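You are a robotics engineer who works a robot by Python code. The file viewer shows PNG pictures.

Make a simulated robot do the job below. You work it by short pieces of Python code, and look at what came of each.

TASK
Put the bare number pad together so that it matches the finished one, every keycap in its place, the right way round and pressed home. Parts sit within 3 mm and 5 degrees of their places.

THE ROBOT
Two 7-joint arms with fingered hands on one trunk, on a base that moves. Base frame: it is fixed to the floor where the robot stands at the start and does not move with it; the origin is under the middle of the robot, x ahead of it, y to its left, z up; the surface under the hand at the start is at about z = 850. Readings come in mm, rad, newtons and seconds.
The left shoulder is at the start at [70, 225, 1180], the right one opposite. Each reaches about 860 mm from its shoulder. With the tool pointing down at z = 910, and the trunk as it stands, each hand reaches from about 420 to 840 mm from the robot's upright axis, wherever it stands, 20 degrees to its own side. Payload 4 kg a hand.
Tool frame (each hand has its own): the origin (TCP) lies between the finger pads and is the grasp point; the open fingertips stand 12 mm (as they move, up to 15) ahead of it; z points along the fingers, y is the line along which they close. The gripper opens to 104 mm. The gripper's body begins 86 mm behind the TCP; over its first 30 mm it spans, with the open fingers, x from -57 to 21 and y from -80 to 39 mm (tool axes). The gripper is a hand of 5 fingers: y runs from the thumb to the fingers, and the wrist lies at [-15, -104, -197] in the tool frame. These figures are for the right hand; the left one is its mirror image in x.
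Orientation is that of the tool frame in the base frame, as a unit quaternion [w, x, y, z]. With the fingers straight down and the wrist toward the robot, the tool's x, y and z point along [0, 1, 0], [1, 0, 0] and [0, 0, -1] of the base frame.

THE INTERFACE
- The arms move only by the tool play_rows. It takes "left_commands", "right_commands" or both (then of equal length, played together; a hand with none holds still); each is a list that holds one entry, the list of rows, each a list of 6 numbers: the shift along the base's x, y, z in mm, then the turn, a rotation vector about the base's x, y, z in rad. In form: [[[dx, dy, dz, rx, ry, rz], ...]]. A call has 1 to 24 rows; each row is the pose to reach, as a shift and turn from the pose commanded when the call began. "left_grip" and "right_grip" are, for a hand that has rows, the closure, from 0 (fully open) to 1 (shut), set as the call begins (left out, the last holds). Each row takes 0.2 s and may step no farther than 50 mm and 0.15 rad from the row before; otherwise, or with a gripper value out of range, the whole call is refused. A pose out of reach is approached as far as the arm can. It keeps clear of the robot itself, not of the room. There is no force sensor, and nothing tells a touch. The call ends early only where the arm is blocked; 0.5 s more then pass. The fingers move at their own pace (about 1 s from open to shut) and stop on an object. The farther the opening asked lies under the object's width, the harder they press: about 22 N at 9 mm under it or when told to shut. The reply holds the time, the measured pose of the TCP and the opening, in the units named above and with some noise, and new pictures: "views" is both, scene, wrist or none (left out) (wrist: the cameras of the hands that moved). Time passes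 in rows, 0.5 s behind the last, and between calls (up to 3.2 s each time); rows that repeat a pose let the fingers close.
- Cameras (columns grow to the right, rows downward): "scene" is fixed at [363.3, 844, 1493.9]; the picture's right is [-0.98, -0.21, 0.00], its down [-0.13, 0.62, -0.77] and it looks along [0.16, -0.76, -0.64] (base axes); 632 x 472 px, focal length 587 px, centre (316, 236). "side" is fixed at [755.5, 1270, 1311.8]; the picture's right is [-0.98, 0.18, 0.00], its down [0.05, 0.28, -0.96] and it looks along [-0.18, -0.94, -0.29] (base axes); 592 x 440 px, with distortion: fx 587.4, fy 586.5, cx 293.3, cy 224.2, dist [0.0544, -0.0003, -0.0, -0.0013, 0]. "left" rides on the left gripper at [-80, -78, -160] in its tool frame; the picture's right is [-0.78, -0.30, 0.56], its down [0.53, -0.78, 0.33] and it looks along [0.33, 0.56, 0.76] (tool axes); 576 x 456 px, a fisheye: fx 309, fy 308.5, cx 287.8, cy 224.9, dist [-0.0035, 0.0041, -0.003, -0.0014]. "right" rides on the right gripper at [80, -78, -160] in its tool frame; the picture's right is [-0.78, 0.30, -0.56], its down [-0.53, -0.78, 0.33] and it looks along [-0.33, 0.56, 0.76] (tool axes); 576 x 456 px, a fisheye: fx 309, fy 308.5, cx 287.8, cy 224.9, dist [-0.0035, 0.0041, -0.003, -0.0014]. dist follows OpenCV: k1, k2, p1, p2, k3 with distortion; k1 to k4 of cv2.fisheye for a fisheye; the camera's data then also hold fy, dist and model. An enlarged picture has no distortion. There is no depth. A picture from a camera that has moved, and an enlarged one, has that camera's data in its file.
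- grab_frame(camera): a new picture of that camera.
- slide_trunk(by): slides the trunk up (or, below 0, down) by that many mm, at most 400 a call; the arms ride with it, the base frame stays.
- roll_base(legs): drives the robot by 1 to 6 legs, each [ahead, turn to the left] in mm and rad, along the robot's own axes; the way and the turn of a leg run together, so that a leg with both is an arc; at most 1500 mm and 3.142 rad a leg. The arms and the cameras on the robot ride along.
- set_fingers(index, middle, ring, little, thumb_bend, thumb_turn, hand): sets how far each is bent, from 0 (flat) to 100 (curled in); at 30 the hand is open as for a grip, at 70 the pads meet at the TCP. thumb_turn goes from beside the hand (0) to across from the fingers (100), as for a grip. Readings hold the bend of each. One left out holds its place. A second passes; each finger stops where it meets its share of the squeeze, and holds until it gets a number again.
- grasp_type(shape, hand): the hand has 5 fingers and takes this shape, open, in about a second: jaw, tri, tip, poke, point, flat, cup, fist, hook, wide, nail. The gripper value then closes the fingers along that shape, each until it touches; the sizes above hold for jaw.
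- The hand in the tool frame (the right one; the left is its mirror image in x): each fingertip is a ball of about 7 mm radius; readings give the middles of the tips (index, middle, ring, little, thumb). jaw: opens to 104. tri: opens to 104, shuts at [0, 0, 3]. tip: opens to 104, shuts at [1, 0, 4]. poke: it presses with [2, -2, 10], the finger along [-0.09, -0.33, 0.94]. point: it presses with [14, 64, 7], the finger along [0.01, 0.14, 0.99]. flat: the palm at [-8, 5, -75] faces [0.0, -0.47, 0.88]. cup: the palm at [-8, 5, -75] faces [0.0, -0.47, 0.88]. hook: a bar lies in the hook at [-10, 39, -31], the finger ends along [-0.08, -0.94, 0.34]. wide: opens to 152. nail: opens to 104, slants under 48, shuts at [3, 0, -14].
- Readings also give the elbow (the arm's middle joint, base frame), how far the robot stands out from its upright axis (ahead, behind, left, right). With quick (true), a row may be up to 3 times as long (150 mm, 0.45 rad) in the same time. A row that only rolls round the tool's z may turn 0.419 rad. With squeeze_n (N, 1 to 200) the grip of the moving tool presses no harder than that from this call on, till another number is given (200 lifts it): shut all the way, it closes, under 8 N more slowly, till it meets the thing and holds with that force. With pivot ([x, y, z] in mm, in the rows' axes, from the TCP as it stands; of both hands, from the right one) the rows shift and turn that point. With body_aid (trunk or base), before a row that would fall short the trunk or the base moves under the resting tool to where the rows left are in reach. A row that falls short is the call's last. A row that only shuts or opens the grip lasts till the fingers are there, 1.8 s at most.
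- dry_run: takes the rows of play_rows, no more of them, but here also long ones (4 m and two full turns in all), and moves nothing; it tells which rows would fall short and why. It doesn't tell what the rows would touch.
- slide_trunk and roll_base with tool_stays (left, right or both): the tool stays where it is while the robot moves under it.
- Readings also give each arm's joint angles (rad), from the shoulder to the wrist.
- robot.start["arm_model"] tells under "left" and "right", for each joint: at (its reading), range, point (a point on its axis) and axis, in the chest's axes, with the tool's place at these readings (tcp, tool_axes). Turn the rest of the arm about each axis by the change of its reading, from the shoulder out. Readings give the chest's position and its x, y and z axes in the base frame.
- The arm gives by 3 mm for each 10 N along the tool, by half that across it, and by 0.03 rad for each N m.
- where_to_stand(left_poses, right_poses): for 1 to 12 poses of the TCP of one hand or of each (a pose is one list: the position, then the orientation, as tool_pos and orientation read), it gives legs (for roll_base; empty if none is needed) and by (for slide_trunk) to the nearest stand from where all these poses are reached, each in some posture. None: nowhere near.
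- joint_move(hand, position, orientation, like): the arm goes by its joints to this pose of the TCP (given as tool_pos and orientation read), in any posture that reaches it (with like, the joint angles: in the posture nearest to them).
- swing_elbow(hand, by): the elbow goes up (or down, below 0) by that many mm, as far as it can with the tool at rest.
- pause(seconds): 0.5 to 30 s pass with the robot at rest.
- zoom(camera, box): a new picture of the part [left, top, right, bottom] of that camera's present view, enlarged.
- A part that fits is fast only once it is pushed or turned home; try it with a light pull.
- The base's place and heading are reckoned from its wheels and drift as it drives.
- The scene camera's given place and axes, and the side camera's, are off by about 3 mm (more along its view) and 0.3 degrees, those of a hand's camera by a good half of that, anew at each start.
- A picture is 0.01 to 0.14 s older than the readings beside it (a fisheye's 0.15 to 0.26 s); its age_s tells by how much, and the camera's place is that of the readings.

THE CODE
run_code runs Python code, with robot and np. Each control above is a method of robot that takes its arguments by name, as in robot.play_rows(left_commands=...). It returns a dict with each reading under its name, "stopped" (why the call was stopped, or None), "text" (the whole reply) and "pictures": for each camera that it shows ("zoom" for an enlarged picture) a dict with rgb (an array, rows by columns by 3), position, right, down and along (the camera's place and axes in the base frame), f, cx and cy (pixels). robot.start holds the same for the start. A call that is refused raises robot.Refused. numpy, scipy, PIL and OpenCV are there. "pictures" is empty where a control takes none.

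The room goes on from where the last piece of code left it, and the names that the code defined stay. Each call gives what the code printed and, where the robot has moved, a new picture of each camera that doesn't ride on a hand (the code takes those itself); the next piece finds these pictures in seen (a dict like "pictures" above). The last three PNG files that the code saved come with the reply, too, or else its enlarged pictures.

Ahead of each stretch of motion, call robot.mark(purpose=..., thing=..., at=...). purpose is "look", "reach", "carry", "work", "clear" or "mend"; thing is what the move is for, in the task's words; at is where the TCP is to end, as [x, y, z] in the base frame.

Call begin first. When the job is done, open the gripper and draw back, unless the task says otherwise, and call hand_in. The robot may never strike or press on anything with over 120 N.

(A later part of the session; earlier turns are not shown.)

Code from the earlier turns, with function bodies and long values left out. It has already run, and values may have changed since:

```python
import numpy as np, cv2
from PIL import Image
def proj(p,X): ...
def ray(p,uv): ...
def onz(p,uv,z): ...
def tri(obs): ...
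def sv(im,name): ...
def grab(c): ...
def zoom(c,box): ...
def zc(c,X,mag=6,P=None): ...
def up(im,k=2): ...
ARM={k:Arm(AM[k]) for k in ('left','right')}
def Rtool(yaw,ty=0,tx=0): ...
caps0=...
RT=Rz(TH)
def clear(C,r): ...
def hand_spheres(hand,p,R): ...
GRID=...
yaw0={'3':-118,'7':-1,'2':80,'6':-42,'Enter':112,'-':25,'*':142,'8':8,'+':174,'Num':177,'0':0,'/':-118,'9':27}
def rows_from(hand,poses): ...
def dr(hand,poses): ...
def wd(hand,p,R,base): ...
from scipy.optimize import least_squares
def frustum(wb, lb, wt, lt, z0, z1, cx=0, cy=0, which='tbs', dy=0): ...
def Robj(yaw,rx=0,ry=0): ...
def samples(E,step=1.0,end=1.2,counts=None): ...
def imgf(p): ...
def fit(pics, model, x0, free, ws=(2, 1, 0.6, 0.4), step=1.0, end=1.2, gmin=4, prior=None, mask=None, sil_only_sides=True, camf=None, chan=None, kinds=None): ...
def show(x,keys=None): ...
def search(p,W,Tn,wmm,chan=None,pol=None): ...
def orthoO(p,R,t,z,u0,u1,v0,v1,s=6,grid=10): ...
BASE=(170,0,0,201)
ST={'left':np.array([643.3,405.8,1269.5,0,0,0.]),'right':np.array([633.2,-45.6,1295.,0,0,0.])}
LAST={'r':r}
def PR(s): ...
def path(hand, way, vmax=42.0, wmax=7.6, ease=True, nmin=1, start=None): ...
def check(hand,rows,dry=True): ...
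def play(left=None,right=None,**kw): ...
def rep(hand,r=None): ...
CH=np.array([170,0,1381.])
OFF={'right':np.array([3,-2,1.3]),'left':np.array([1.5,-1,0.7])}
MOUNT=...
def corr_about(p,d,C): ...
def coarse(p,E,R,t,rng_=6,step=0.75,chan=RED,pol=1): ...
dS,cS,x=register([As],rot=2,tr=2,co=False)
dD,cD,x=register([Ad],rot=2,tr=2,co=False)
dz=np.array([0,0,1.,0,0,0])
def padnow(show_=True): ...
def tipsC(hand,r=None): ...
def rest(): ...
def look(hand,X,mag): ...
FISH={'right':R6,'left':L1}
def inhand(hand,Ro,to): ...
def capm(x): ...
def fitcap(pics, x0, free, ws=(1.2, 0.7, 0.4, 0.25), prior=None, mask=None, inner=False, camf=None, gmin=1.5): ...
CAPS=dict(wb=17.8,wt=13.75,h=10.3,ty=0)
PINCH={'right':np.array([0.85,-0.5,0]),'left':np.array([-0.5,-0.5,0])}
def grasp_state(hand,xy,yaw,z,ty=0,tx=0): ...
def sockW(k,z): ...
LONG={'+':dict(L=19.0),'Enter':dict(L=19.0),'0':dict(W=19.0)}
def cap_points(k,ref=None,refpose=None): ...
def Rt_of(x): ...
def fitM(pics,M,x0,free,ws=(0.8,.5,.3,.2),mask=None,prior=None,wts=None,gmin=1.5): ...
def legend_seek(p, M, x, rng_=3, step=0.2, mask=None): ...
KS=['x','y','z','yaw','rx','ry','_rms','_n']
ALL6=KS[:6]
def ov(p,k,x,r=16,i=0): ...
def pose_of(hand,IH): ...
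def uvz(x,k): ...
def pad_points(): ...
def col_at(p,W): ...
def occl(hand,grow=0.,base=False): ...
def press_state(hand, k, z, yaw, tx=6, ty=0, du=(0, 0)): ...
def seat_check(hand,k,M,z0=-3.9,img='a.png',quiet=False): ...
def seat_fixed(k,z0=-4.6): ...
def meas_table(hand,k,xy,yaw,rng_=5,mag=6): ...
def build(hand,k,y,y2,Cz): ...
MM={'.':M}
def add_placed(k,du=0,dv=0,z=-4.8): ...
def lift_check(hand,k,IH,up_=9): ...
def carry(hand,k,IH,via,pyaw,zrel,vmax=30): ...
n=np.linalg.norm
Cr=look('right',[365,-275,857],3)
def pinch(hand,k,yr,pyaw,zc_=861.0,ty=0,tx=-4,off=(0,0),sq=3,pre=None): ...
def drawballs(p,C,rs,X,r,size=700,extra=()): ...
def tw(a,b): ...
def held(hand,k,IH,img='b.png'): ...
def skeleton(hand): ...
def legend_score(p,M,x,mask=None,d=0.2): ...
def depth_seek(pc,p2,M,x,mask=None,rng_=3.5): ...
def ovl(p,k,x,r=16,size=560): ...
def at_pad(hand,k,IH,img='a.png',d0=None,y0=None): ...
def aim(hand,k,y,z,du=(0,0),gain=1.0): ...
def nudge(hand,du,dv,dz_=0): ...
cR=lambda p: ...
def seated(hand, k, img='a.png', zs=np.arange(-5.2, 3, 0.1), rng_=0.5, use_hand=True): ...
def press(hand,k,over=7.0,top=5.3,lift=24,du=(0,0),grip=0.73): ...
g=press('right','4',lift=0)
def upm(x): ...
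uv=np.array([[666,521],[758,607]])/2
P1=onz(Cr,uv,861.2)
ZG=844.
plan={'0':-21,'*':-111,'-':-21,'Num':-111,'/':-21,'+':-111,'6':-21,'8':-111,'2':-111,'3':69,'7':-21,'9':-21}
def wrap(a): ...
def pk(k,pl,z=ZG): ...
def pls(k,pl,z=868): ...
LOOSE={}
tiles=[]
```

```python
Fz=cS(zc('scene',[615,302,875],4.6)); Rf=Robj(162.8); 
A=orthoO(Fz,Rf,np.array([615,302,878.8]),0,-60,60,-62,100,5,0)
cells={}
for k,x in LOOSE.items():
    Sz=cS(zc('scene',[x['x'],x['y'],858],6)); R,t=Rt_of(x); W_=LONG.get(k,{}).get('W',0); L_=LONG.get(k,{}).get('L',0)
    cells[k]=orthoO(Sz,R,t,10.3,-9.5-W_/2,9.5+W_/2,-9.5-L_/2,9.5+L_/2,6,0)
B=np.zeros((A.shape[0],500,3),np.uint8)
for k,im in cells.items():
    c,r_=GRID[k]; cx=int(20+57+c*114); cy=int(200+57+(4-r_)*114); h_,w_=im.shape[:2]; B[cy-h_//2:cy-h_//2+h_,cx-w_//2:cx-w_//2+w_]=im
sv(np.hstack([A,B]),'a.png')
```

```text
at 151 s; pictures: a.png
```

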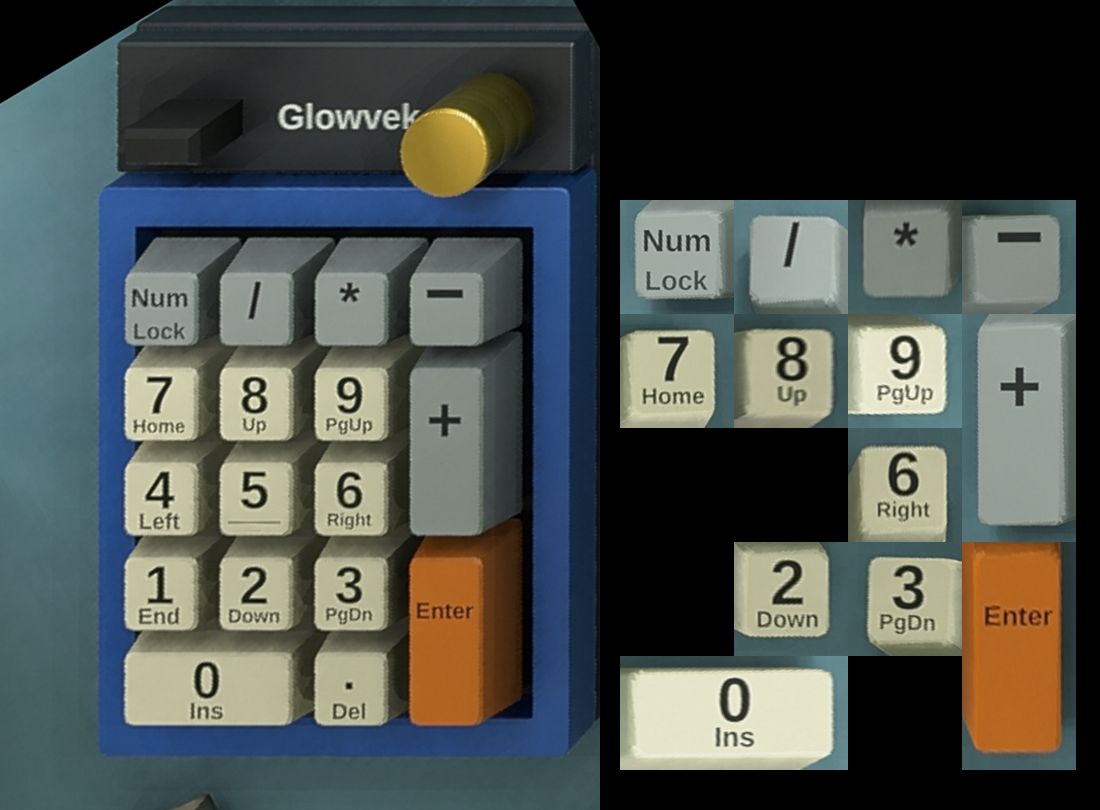

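```python
PT=np.array([0.6,-2.0,3.5])
def bst(hand,C,yaw,ty=0,tx=0,pt=None):
    # state that puts the middle between the fingertip balls at world point C
    pt=PT if pt is None else pt
    return np.r_[np.array(C)-Rtool(yaw,ty,tx)@pt+OFF[hand],yaw,ty,tx]
C1=np.array([376.3,-285.5,859.3]); FS=np.r_[tw(340,150),860]
def lowest(hand,s):
    C,r_=hand_spheres(hand,*PR(s)); C=C-OFF[hand]; h=C[:,2]-r_-851; o=np.argsort(h)[:5]; return [(int(i),int(h[i]),(C[i]@RT)[:2].round().tolist()) for i in o]
for yw,ty in [(56.6,-48),(56.6,-40),(-33.4,-48)]:
    g=bst('right',C1,yw,ty); mid=np.r_[tw(400,60),925,(yw+69)/2,ty/2,0]
    rows=path('right',[mid,g+30*dz,g]); print(yw,ty,check('right',rows)[:330]); print(lowest('right',g))
    f1=bst('right',FS,69,30); f2=bst('right',FS,69,-42); f3=bst('right',FS,69,34)
    seqs=[mid,g+30*dz,g,g+30*dz,np.r_[tw(400,0),900,(yw+69)/2,ty/2,0],f1+20*dz,f1,f1+20*dz,f2+20*dz,f2,f2+10*dz,f3]
    print('   ',dr('right',[PR(s) for s in seqs])[0][:330])
for s in (f1,f2,f3): print(np.round(clear(*hand_spheres('right',*PR(s)))),lowest('right',s),round(wd('right',*PR(s),BASE)))
```

```text
56.6 -48 rows 14 sign 56 wall 259 wrist 281..425 | every row is in reach
[(0, 2, [459.0, -108.0]), (12, 2, [451.0, -147.0]), (1, 11, [445.0, -89.0]), (2, 27, [425.0, -78.0]), (13, 27, [416.0, -155.0])]
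    every row is in reach
56.6 -40 rows 14 sign 56 wall 255 wrist 276..425 | every row is in reach
[(0, 2, [459.0, -108.0]), (12, 2, [451.0, -147.0]), (1, 14, [447.0, -90.0]), (13, 32, [420.0, -156.0]), (2, 32, [430.0, -79.0])]
    every row is in reach
-33.4 -48 rows 18 sign 27 wall 209 wrist 319..425 | every row is in reach
[(0, 2, [476.0, -134.0]), (12, 2, [437.0, -126.0]), (1, 11, [494.0, -120.0]), (2, 27, [505.0, -100.0]), (13, 27, [429.0, -91.0])]
    every row is in reach
[ 50. 222.] [(0, 2, [341.0, 172.0]), (12, 2, [341.0, 132.0]), (1, 19, [348.0, 187.0]), (5, 24, [387.0, 187.0]), (6, 25, [410.0, 182.0])] 423
[121. 378.] [(0, 2, [340.0, 172.0]), (12, 2, [340.0, 132.0]), (1, 14, [324.0, 187.0]), (13, 31, [312.0, 117.0]), (2, 32, [304.0, 194.0])] 408
[ 36. 211.] [(0, 2, [341.0, 172.0]), (12, 2, [341.0, 132.0]), (1, 19, [350.0, 187.0]), (5, 20, [389.0, 187.0]), (6, 20, [412.0, 182.0])] 434
at 151 s; pictures: scene, side
```

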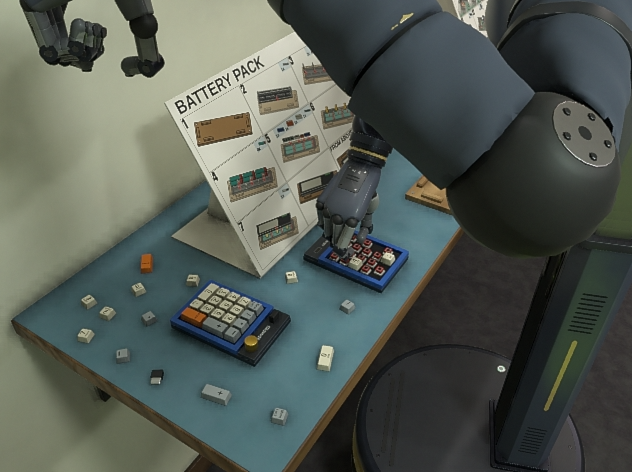

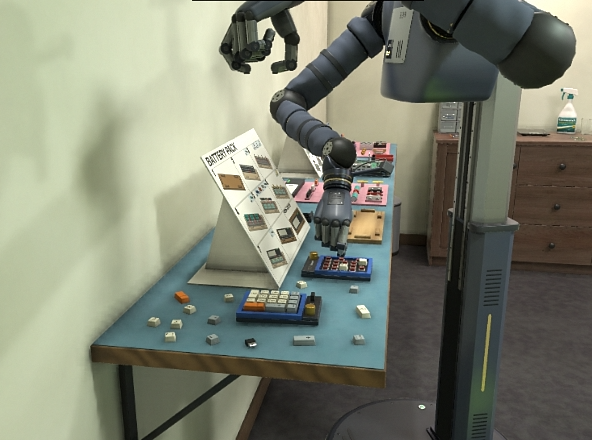

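```python
PINCH['left']=np.array([-2.6,-0.8,0.]); PINCH['right']=np.array([2.8,-0.8,0.]); OFF['left']=np.array([2.0,-3.0,-1.0])
gR=bst('right',C1+[0,0,20],56.6,-46); x=LOOSE['0']; gL=grasp_state('left',[x['x'],x['y']],x['yaw'],864)
robot.mark(purpose='mend',thing='keycap 1',at=[float(v) for v in gR[:3]])
r=robot.grasp_type(shape='tip',hand='right'); LAST['r']=r
rr=path('right',[np.r_[tw(385,140),915,66,-15,0],np.r_[tw(425,-70),905,59,-40,0],gR+6*dz]); rr=np.vstack([rr,gR])
rl=path('left',[np.r_[500,350,980,0,0,0],gL+8*dz],nmin=len(rr)-1); rl=np.vstack([rl,gL])
print(check('right',rr)); print(check('left',rl))
print(robot.dry_run(left_commands=[rows_from('left',[PR(s) for s in rl])],right_commands=[rows_from('right',[PR(s) for s in rr])])['text'][:120] if len(rl)==len(rr) else (len(rl),len(rr)))
play(left=rl,right=rr,right_grip=0.70); rest(); rep('right'); rep('left')
FISH['left']=grab('left')
Cr=look('right',C1,5); Cl=look('left',[x['x'],x['y'],860],3.5)
sv(np.hstack([drawballs(Cr,tipsC('right')[[0,4]],[7,7.5],C1+[0,0,8],42,extra=[upm(dict(x=C1[0],y=C1[1],z=851,yaw=56.6))]),drawballs(Cl,tipsC('left')[[0,4]],[7,7.5],[x['x'],x['y'],868],46,extra=[capm(x)])]),'a.png')
sv(up(FISH['left']['rgb'],2),'b.png')
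```

```text
rows 14 sign 62 wall 259 wrist 294..425 | every row is in reach
rows 14 sign 152 wall 232 wrist 274..363 | every row is in reach
every row is in reach
left fingertips at the last pose, as now bent (base frame): [[479.0, 337.0, 879.0], [454.0, 348.0,
t 156.1 right cmd [ 377.7 -286.3  880.3   56.6  -46.     0. ] err [-0.6 -0.4 -1.5] rot [0.09 0.28 0.08] w 32.8 tips [0.7, 21.6, 3.5] [0.3, -24.3, 3.2] chest z 1382.8 q [0.396, 1.138, -2.143, 2.061, -1.201, -1.29, 1.157]
t 156.1 left cmd [458.9 339.5 864.    0.6   0.    0. ] err [-0.4  0.4  1.5] rot [-0.08  0.08  0.01] w 28.4 tips [-1.6, 21.1, -14.3] [-1.5, -22.3, -14.8] chest z 1382.8 q [-0.731, 0.457, 0.147, 2.058, 0.354, -0.7, 0.154]
at 156 s; pictures: scene, side, a.png, b.png
```

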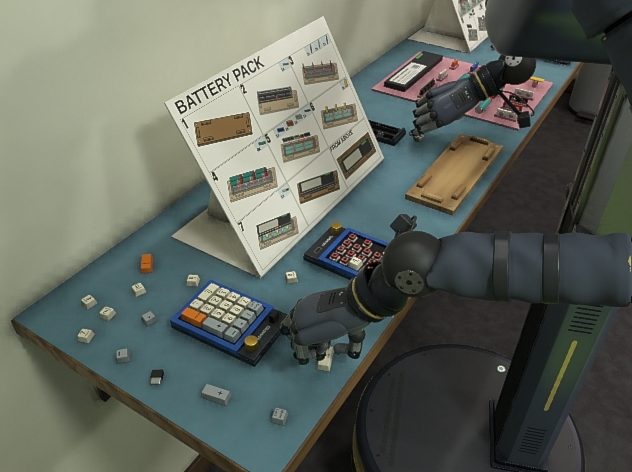

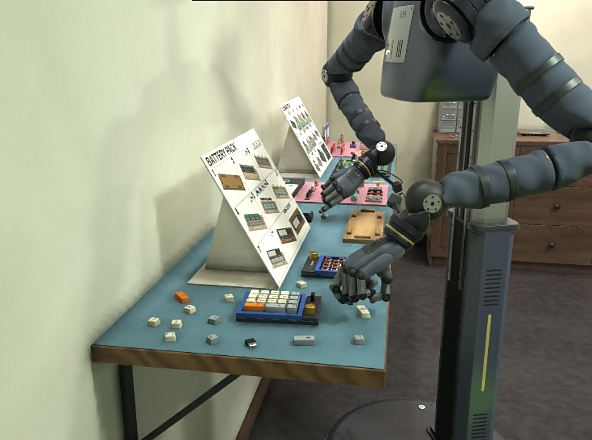

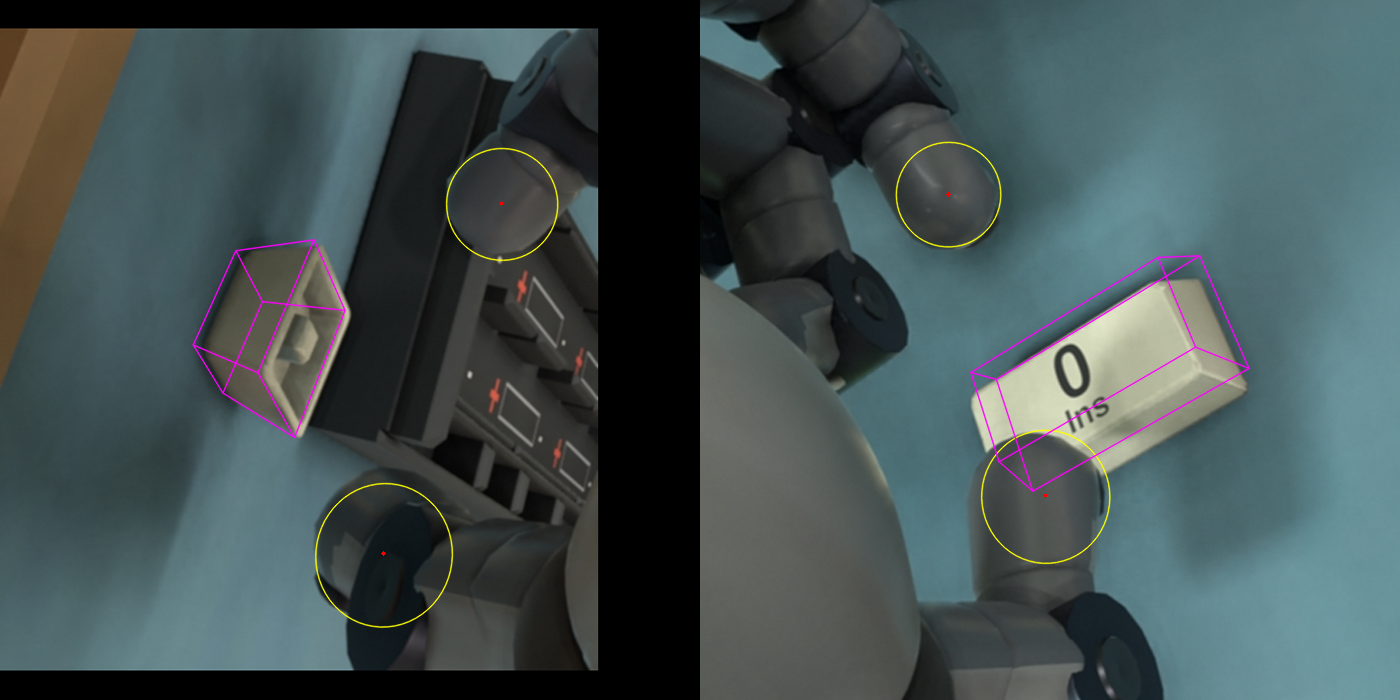

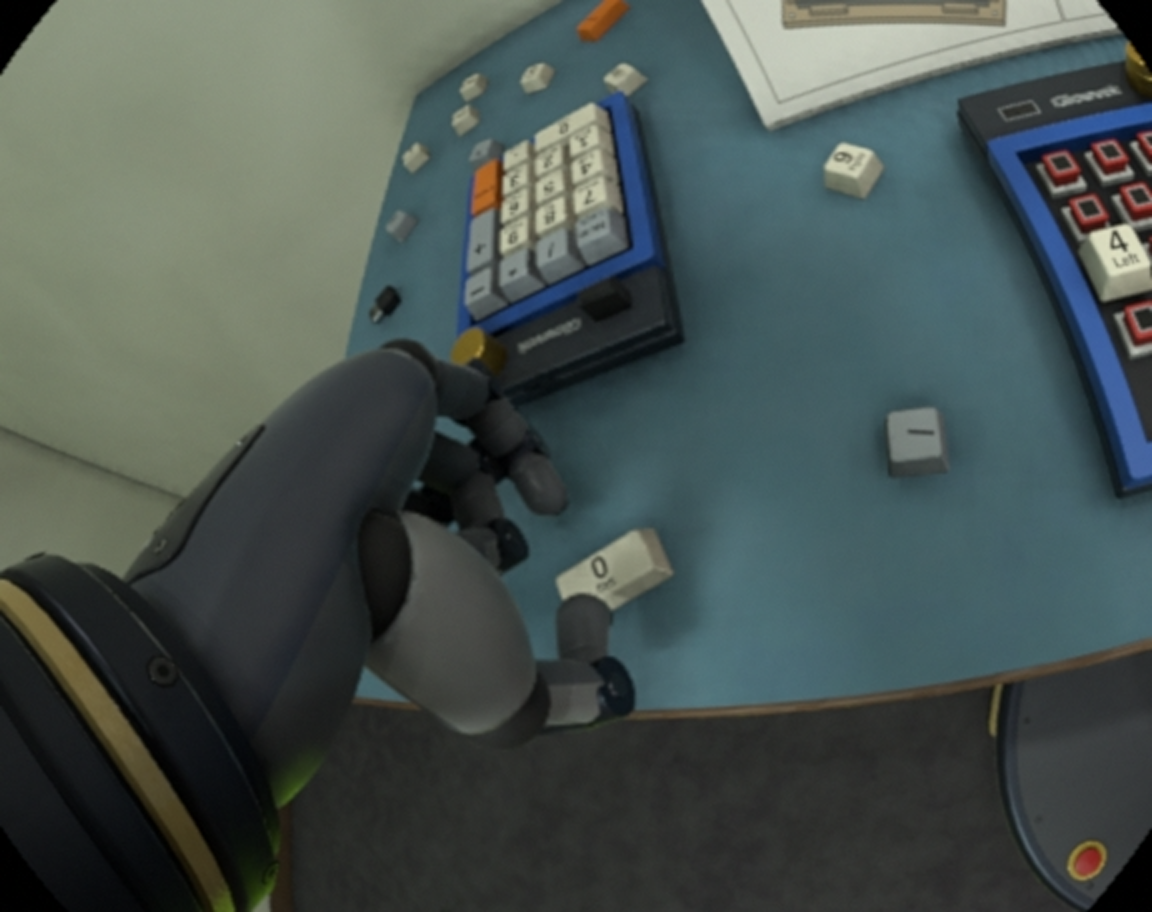

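```python
keys=['0','/','9','8','-','7','6']; Cc=np.array([LOOSE['0']['x'],LOOSE['0']['y'],860.])
ZP={k:look('left',[LOOSE[k]['x'],LOOSE[k]['y'],856],6) for k in keys}; mk=occl('left',grow=3)
d=np.zeros(6); s_,dx_,dy_=coarse(ZP['0'],*capm(LOOSE['0']),rng_=6,step=.5,chan=None); d[:2]=-dx_,-dy_; print(d)
SM={k:samples(capm(LOOSE[k])[0],0.6,1.6) for k in keys}
for w in (3,2,1.2,.7,.4):
    obs=[]
    for k in keys:
        imgf(ZP[k]); pc=corr_about(ZP[k],d,Cc); R,t=Rt_of(LOOSE[k]); P,Tn,N1,N2,K,_=SM[k]; W=P@R.T+t; v=pc['position']-W
        vis=(((v*(N1@R.T)).sum(1)>0)!=((v*(N2@R.T)).sum(1)>0))&mk(pc,W,K,None); uv,nn,g,ppm=search(pc,W[vis],(Tn@R.T)[vis],w,None); ok=g>2
        obs.append((k,W[vis][ok],uv[ok],nn[ok],1/ppm[ok]))
    def res(v):
        r=np.concatenate([((proj(corr_about(ZP[k],v,Cc),W)-uv)*nn).sum(1)*wt for k,W,uv,nn,wt in obs]); c=max(.15,w/3)
        return np.r_[np.sign(r)*c*np.sqrt(np.log1p((r/c)**2)),v[3:]/6*0.5]
    sol=least_squares(res,d,method='lm'); d=sol.x; print(d.round(2),round(np.median(abs(sol.fun))*1.48,3))
dL=d.copy()
T=tipsC('left'); X=(T[0]+T[4])/2; Sz=cS(zc('scene',X,6)); Dz=cD(zc('side',X,6)); Cl=corr_about(look('left',X,4),dL,Cc)
sv(np.vstack([np.hstack([drawballs(p,T[[0,4]],[7,7.4],X,36,size=700,extra=[capm(LOOSE['0'])]) for p in (Cl,Sz,Dz)]),
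   np.hstack([cv2.resize(ov(corr_about(ZP[k],dL,Cc),k,LOOSE[k],24),(300,300),interpolation=cv2.INTER_AREA) for k in keys])]),'a.png')
```

```text
[ 3.  -1.5  0.   0.   0.   0. ]
[ 3.33 -0.89 -0.76  0.59  3.39 -6.07] 0.423
[ 3.48 -0.79 -1.07 -1.61  3.34 -7.25] 0.397
[ 3.48 -0.82 -1.1  -1.33  3.3  -6.87] 0.356
[ 3.42 -0.88 -1.07 -0.78  3.24 -5.8 ] 0.189
[ 3.4  -0.91 -1.06 -0.15  3.08 -5.38] 0.128
at 156 s; pictures: none, as the robot has not moved
```

```python
def sv(im,name):
    k=min(1,1960/max(im.shape[:2]))
    if k<1: im=cv2.resize(im,None,fx=k,fy=k,interpolation=cv2.INTER_AREA)
    Image.fromarray(im).save(name)
sv(np.vstack([np.hstack([drawballs(p,T[[0,4]],[7,7.4],X,36,size=644,extra=[capm(LOOSE['0'])]) for p in (Cl,Sz,Dz)]),
   np.hstack([cv2.resize(ov(corr_about(ZP[k],dL,Cc),k,LOOSE[k],24),(276,276),interpolation=cv2.INTER_AREA) for k in keys])]),'a.png')
```

```text
at 156 s; pictures: a.png
```

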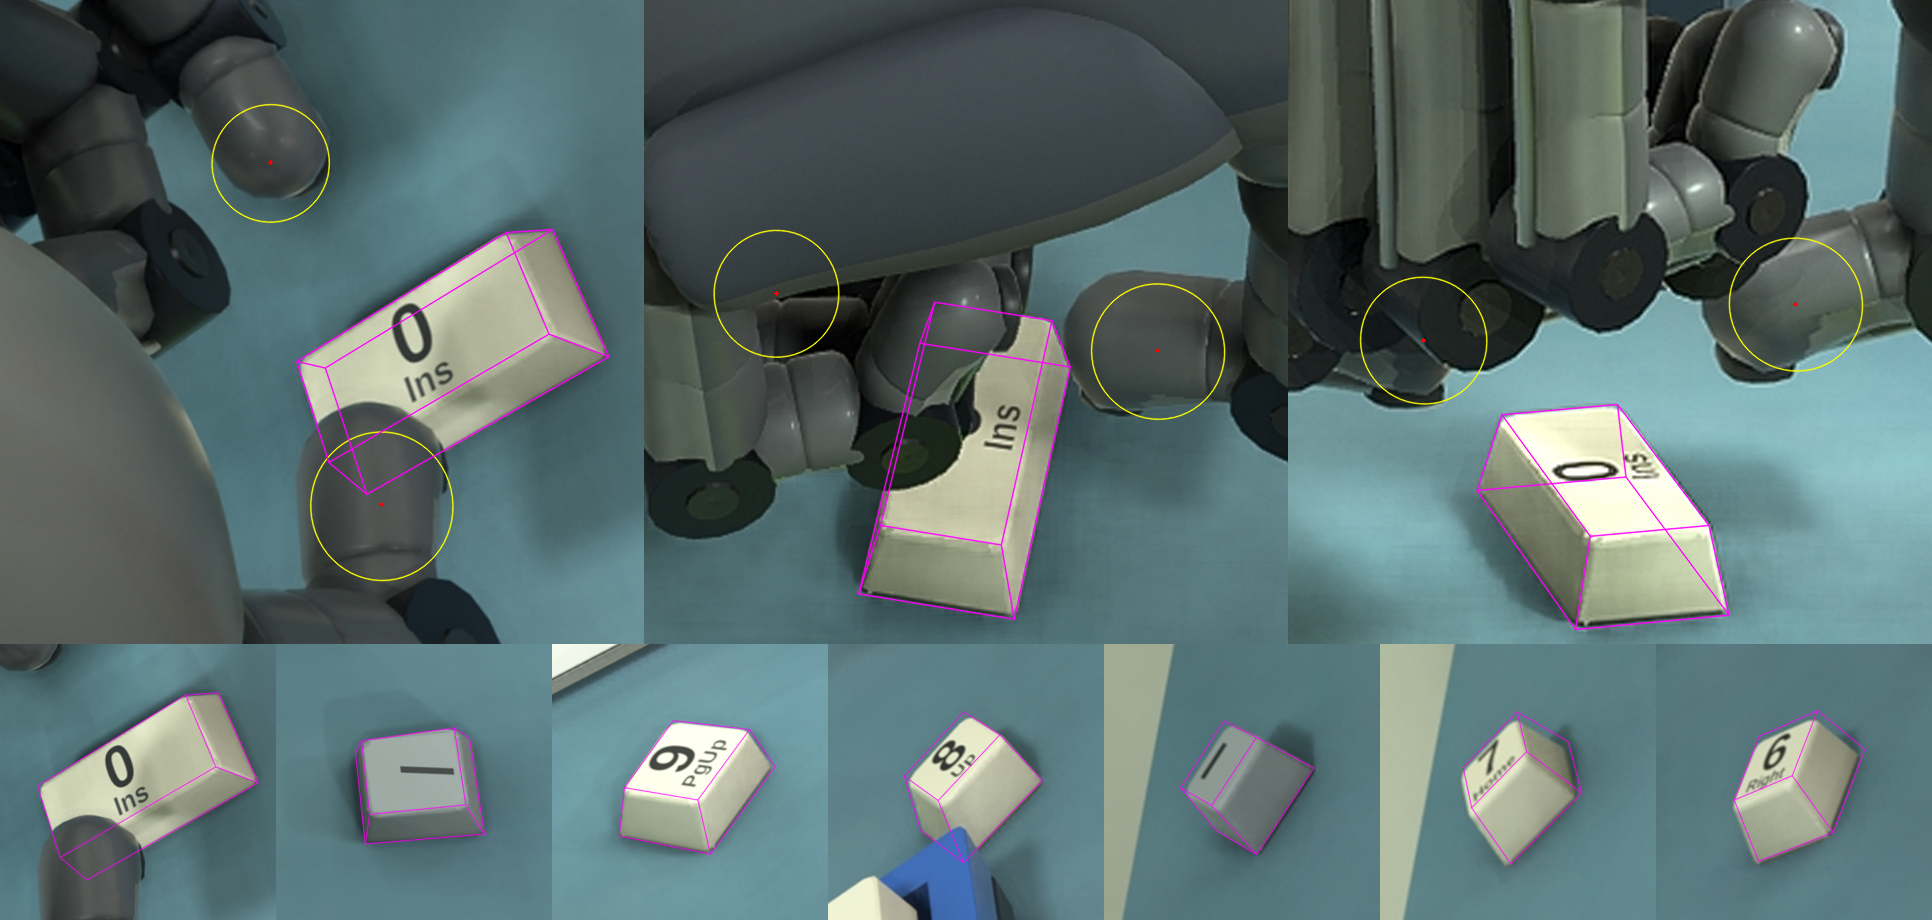

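```python
def unball(p,X,r,size,q):
    u,v=proj(p,X)[0]; ppm=p['f']/((np.array(X)-p['position'])@np.array(p['along'])); k=size/(2*r*ppm); return np.array([(q[0]-size/2)/k+u,(q[1]-size/2)/k+v])
Th,e=tri([(Cl,unball(Cl,X,36,644,(370,476))),(Sz,unball(Sz,X,36,644,(487,338))),(Dz,unball(Dz,X,36,644,(481,297)))]); print(Th,e,(Th-T[4]).round(2))
sh=Th-T[4]; print('index ray',ray(Cl,unball(Cl,X,36,644,(270,139)))[0], n(np.cross(T[0]+sh-Cl['position'],ray(Cl,unball(Cl,X,36,644,(270,139)))[0])))
# the right hand's real tips lie about (0.6,0.6,0) from their readings; assume the same noise here and keep the mean
OFF['left']=OFF['left']-sh; print(OFF)
pos,R=PR(ST['left']); camw=Cl['position']; Rc=np.array([Cl['right'],Cl['down'],Cl['along']])
MOUNT['left']=(R.T@(camw-(pos-OFF['left'])),Rc@R); print(MOUNT['left'])
T=tipsC('left'); Cl=look('left',X,4)
sv(np.hstack([drawballs(p,T[[0,4]],[7,7.4],X,36,size=644,extra=[capm(LOOSE['0'])]) for p in (Cl,Sz,Dz)]),'a.png')
```

```text
[437.67018756 340.44173562 880.79031729] [0.08673052067024746, 0.0924384247980789, 0.01614874243002686] [ 3.02 -0.33  0.99]
index ray [ 0.50904948  0.41216411 -0.75563839] 1.105836386167224
{'right': array([ 2.1, -3.6, -1.9]), 'left': array([-1.02340323, -2.6724541 , -1.99031729])}
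(array([ -80.15581668,  -77.53768802, -158.19355009]), array([[-0.77413524, -0.30238157,  0.5561295 ],
       [ 0.53955954, -0.77463035,  0.3298838 ],
       [ 0.33104401,  0.55543965,  0.76282151]]))
at 156 s; pictures: a.png
```

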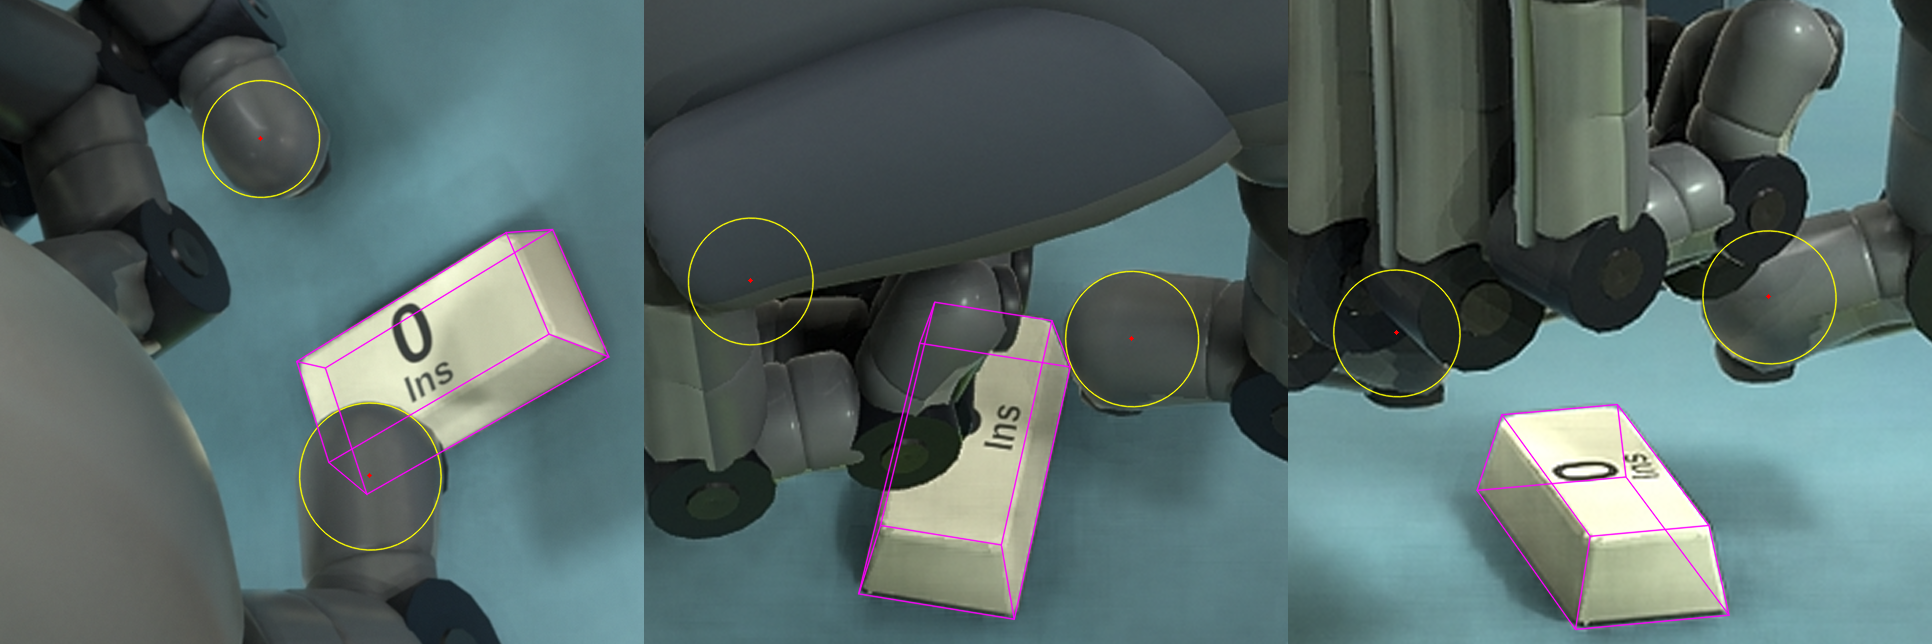

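```python
PINCH['left']=np.array([-2.9,-0.8,0.])
Cr=look('right',C1,6); x0=dict(x=C1[0],y=C1[1],z=851,yaw=56.6)
def upm(x): return frustum(13.6,13.6,17.8,17.8,0.1,10.2),Robj(x['yaw']),np.array([x['x'],x['y'],x['z']])
u1=fit([Cr],upm,x0,['x','y','yaw'],ws=(1.5,1,.6,.4),gmin=2,step=.6,end=1.6,mask=occl('right')); print(show(u1,['x','y','z','yaw','_rms','_n']))
Sz=cS(zc('scene',C1,6)); Dz=cD(zc('side',C1,6))
u2=fit([Sz,Dz],upm,x0,['x','y','yaw'],ws=(2,1.5,1,.6,.4),gmin=2,step=.6,end=1.6); print(show(u2,['x','y','z','yaw','_rms','_n']))
T=tipsC('right'); print(T[[0,4]].round(1))
sv(np.hstack([drawballs(p,T[[0,4]],[7,7.4],C1+[0,0,8],36,size=640,extra=[upm(u1)]) for p in (Cr,Sz,Dz)]),'a.png')
x=LOOSE['0']; y,y2,Cz=meas_table('left','0',[x['x'],x['y']],x['yaw'],rng_=2,mag=5.5)
def build(hand,k,y,y2,Cz,zr=850.85):
    yr=fitcap([Cz],dict(y,z=zr),['x','y','yaw'],mask=occl(hand),ws=(.8,.6,.4,.25)); MM[k]=cap_points(k,Cz,yr); return yr
yr0=build('left','0',y,y2,Cz); print(show(yr0,KS)); sv(ovl(Cz,'0',yr0,26),'b.png')
```

```text
{'x': 379.16, 'y': -286.23, 'z': 851.0, 'yaw': 56.04, '_rms': 0.12, '_n': [154]}
{'x': 375.86, 'y': -284.62, 'z': 851.0, 'yaw': 56.18, '_rms': 0.23, '_n': [122, 152]}
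[[ 389.2 -265.8  879.2]
 [ 364.  -304.1  879.7]]
0 {'x': 455.8, 'y': 339.77, 'yaw': 1.21, '_rms': 0.09, '_n': [126]} free z 849.86 0.026
{'x': 456.07, 'y': 339.95, 'z': 850.85, 'yaw': 1.14, 'rx': 0.0, 'ry': 0.0, '_rms': 0.08, '_n': [127]}
at 156 s; pictures: a.png, b.png
```

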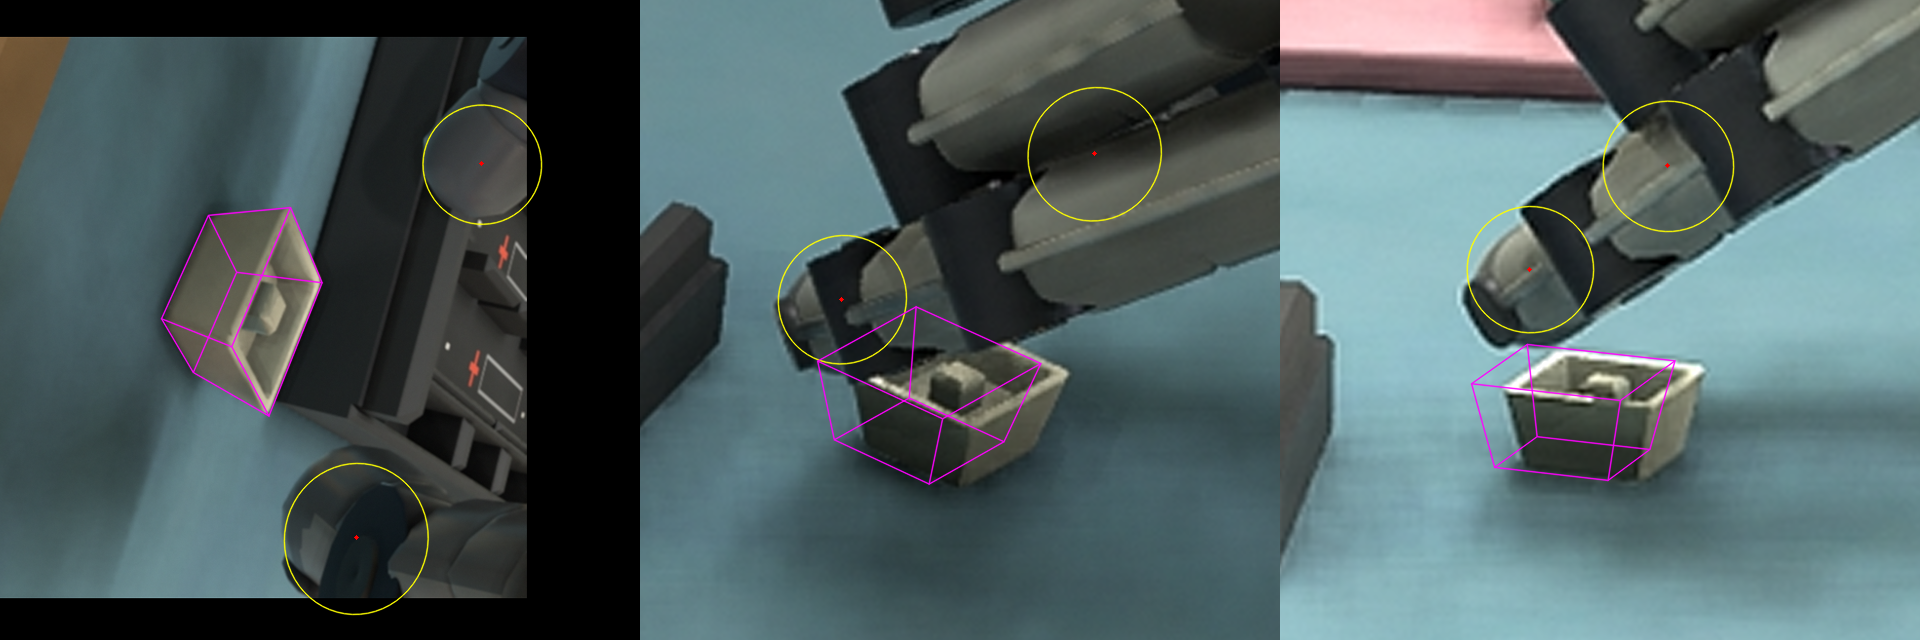

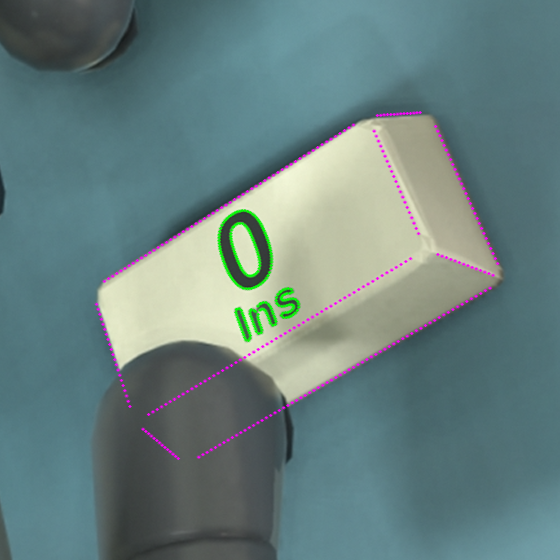

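```python
PT=np.array([0.6,-2.6,3.5])
gR=bst('right',[376.3,-284.9,859.7],56.1,-46); gL=grasp_state('left',[yr0['x'],yr0['y']],yr0['yaw'],843.2)
def down(hand,g): d=ST[hand][2]-g[2]; return [g+0.6*d*dz,g+0.17*d*dz,g]
robot.mark(purpose='reach',thing='keycap 0 and keycap 1',at=[float(v) for v in gL[:3]])
play(left=down('left',gL),right=down('right',gR),left_grip=0.76,right_grip=0.74)
play(left=[gL],right=[gR],left_grip=1.0,right_grip=1.0,squeeze_n=4); rest(); rep('left'); rep('right')
def gripped(hand,k,yr,img='b.png',mag=6):
    Cz=look(hand,Rt_of(yr)[1]+[0,0,6],mag); y1,sc=legend_seek(Cz,MM[k],yr,rng_=4); y1=fitM([Cz],MM[k],y1,['x','y','yaw','rx','ry'],mask=occl(hand))
    IH=inhand(hand,*Rt_of(y1)); print('gripped',round(float(sc)),show(y1,KS),IH[1].round(2))
    if img: sv(ovl(Cz,k,y1,26),img)
    return y1,IH
y0_,IH0=gripped('left','0',yr0)
X=np.array([376,-285,860.]); T=tipsC('right')
sv(np.hstack([drawballs(p,T[[0,4]],[7,7.4],X,26,size=640) for p in (look('right',X,6),cS(zc('scene',X,6)),cD(zc('side',X,6)))]),'a.png')
```

```text
t 159.0 left cmd [455.8 340.2 843.2   1.1   0.    0. ] err [1.1 1.2 0.6] rot [-0.08  0.08 -0.  ] w 12.1 tips [-2.6, 13.8, -13.2] [-2.7, -15.2, -15.1] chest z 1381.1 q [-0.719, 0.436, 0.126, 1.995, 0.339, -0.649, 0.143]
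t 159.0 right cmd [ 378.1 -285.2  860.7   56.1  -46.     0. ] err [ 0.5  1.8 -0.3] rot [-0.14 -0.07  0.27] w 9.3 tips [-0.1, 12.2, 4.8] [0.5, -15.9, 2.5] chest z 1381.1 q [0.398, 1.079, -2.155, 1.993, -1.182, -1.314, 1.185]
gripped 40 {'x': 455.0, 'y': 339.47, 'z': 850.85, 'yaw': 2.03, 'rx': -1.4, 'ry': 0.88, '_rms': 0.02, '_n': [295]} [-3.37 -1.88 -5.66]
at 159 s; pictures: scene, side, b.png, a.png
```

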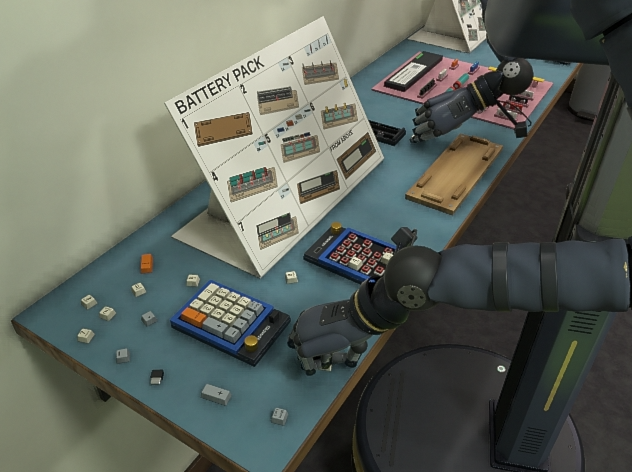

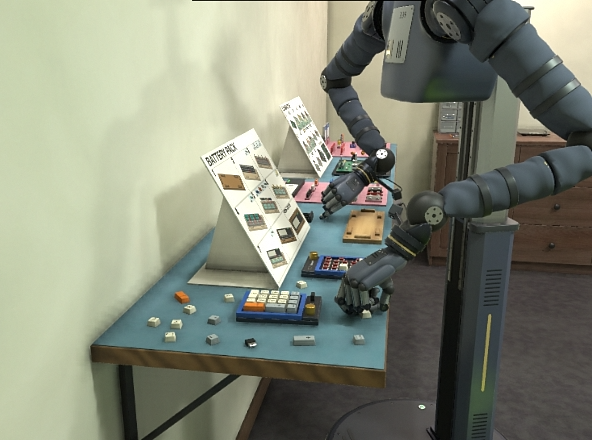

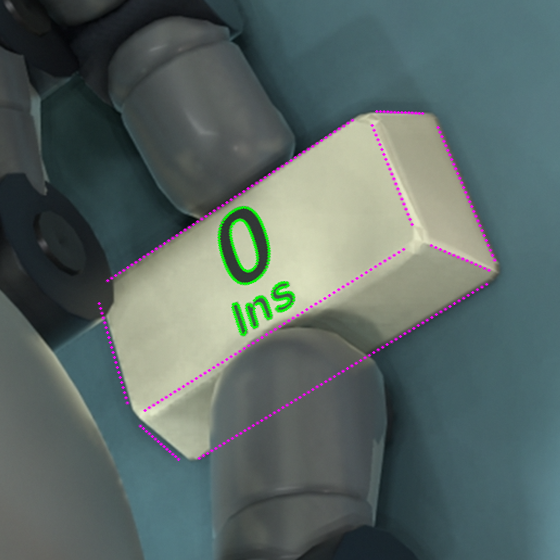

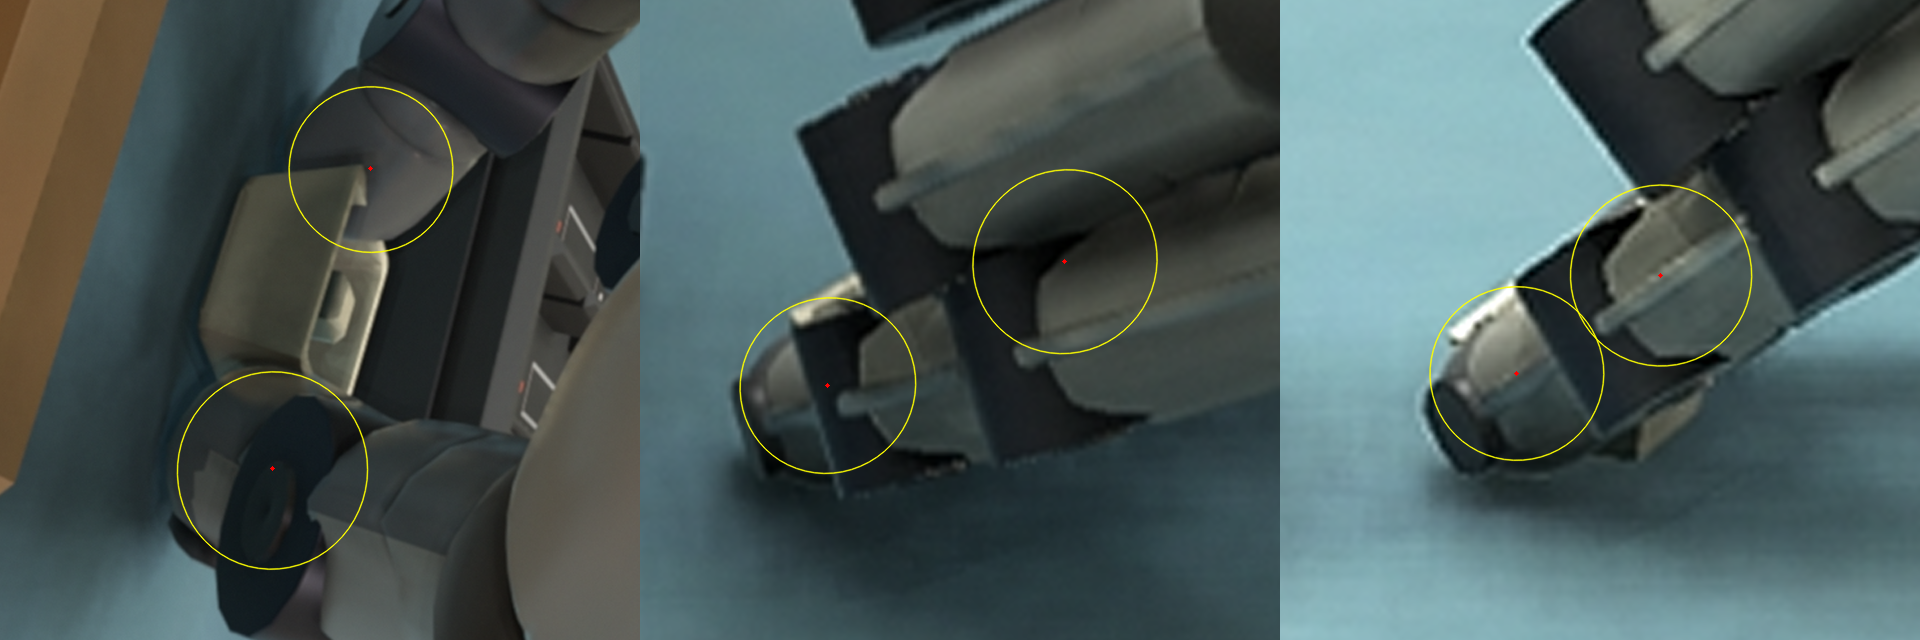

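```python
robot.mark(purpose='carry',thing='keycap 0 and keycap 1',at=[float(v) for v in (gL+12*dz)[:3]])
play(left=[gL+4*dz,gL+12*dz],right=[gR+2.5*dz,gR+7*dz]); rest(); rep('left'); rep('right')
def held(hand,k,IH,img='b.png',sig=0.6):
    # cap's pose in the hand; the depth along the camera's ray is held near its last value
    y0=pose_of(hand,IH); Cz=look(hand,[y0['x'],y0['y'],y0['z']+6],6); y1,sc=legend_seek(Cz,MM[k],y0,rng_=3); y1=fitM([Cz],MM[k],y1,ALL6,mask=occl(hand))
    J=inhand(hand,*Rt_of(y1)); print('held',round(float(sc)),show(y1,KS),J[1].round(2),'w',LAST['r'][hand+'_grip_width'])
    if img: sv(ovl(Cz,k,y1,26),img)
    return sc,J
sc,J0=held('left','0',IH0)
X=np.array([376,-285,867.]); T=tipsC('right')
sv(np.hstack([drawballs(p,T[[0,4]],[7,7.4],X,26,size=640) for p in (look('right',X,6),cS(zc('scene',X,6)),cD(zc('side',X,6)))]),'a.png')
```

```text
t 160.2 left cmd [455.8 340.2 855.2   1.1   0.    0. ] err [-0.6 -1.  -2. ] rot [-0.08  0.08 -0.16] w 11.6 tips [-2.6, 13.8, -13.2] [-2.7, -15.2, -15.1] chest z 1381.1 q [-0.733, 0.443, 0.141, 2.033, 0.344, -0.675, 0.152]
t 160.2 right cmd [ 378.1 -285.2  867.7   56.1  -46.     0. ] err [ 1.1 -0.4 -0.5] rot [-0.07  0.02  0.15] w 6.4 tips [1.3, 12.2, 4.9] [0.0, -15.6, 4.2] chest z 1381.1 q [0.4, 1.096, -2.155, 2.018, -1.182, -1.312, 1.171]
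held 40 {'x': 455.14, 'y': 339.23, 'z': 862.51, 'yaw': 0.54, 'rx': -1.8, 'ry': -1.3, '_rms': 0.05, '_n': [327]} [-3.61 -1.74 -5.32] w 11.6
at 160 s; pictures: scene, side, b.png, a.png
```

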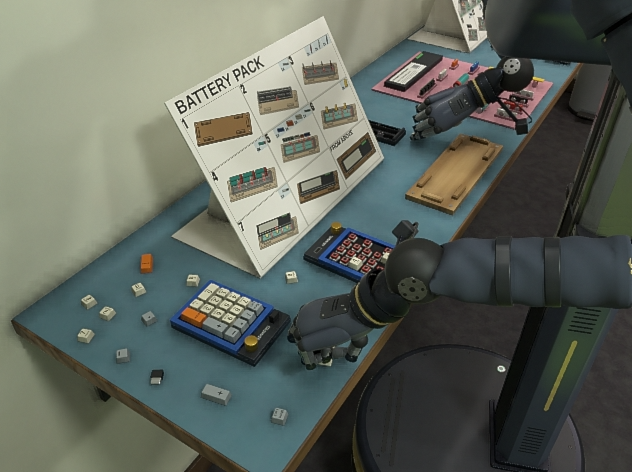

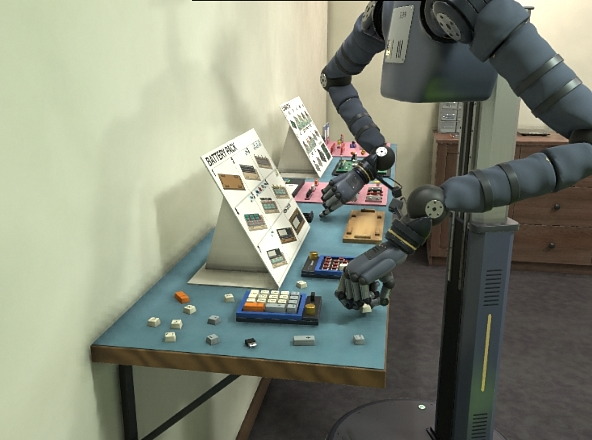

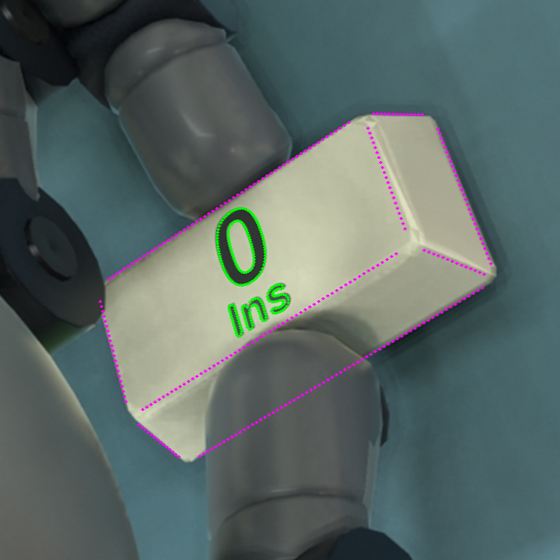

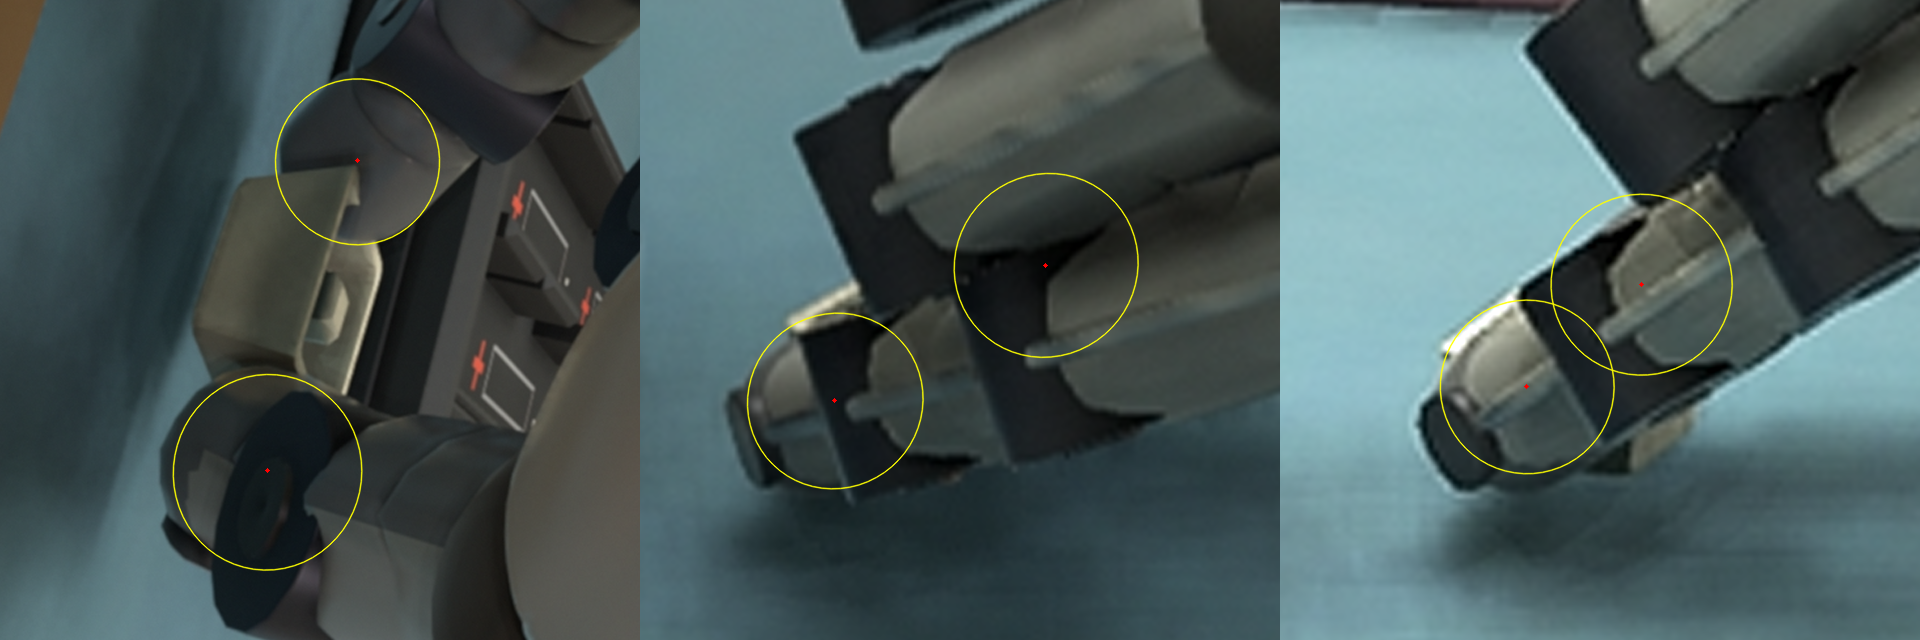

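```python
Sz=cS(zoom('scene',[340,60,540,210])); A=orthoO(Sz,RT,np.zeros(3),851,260,620,-330,100,3,20); sv(A,'a.png'); sv(up(Sz['rgb'],2),'b.png')
```

```text
at 160 s; pictures: a.png, b.png
```

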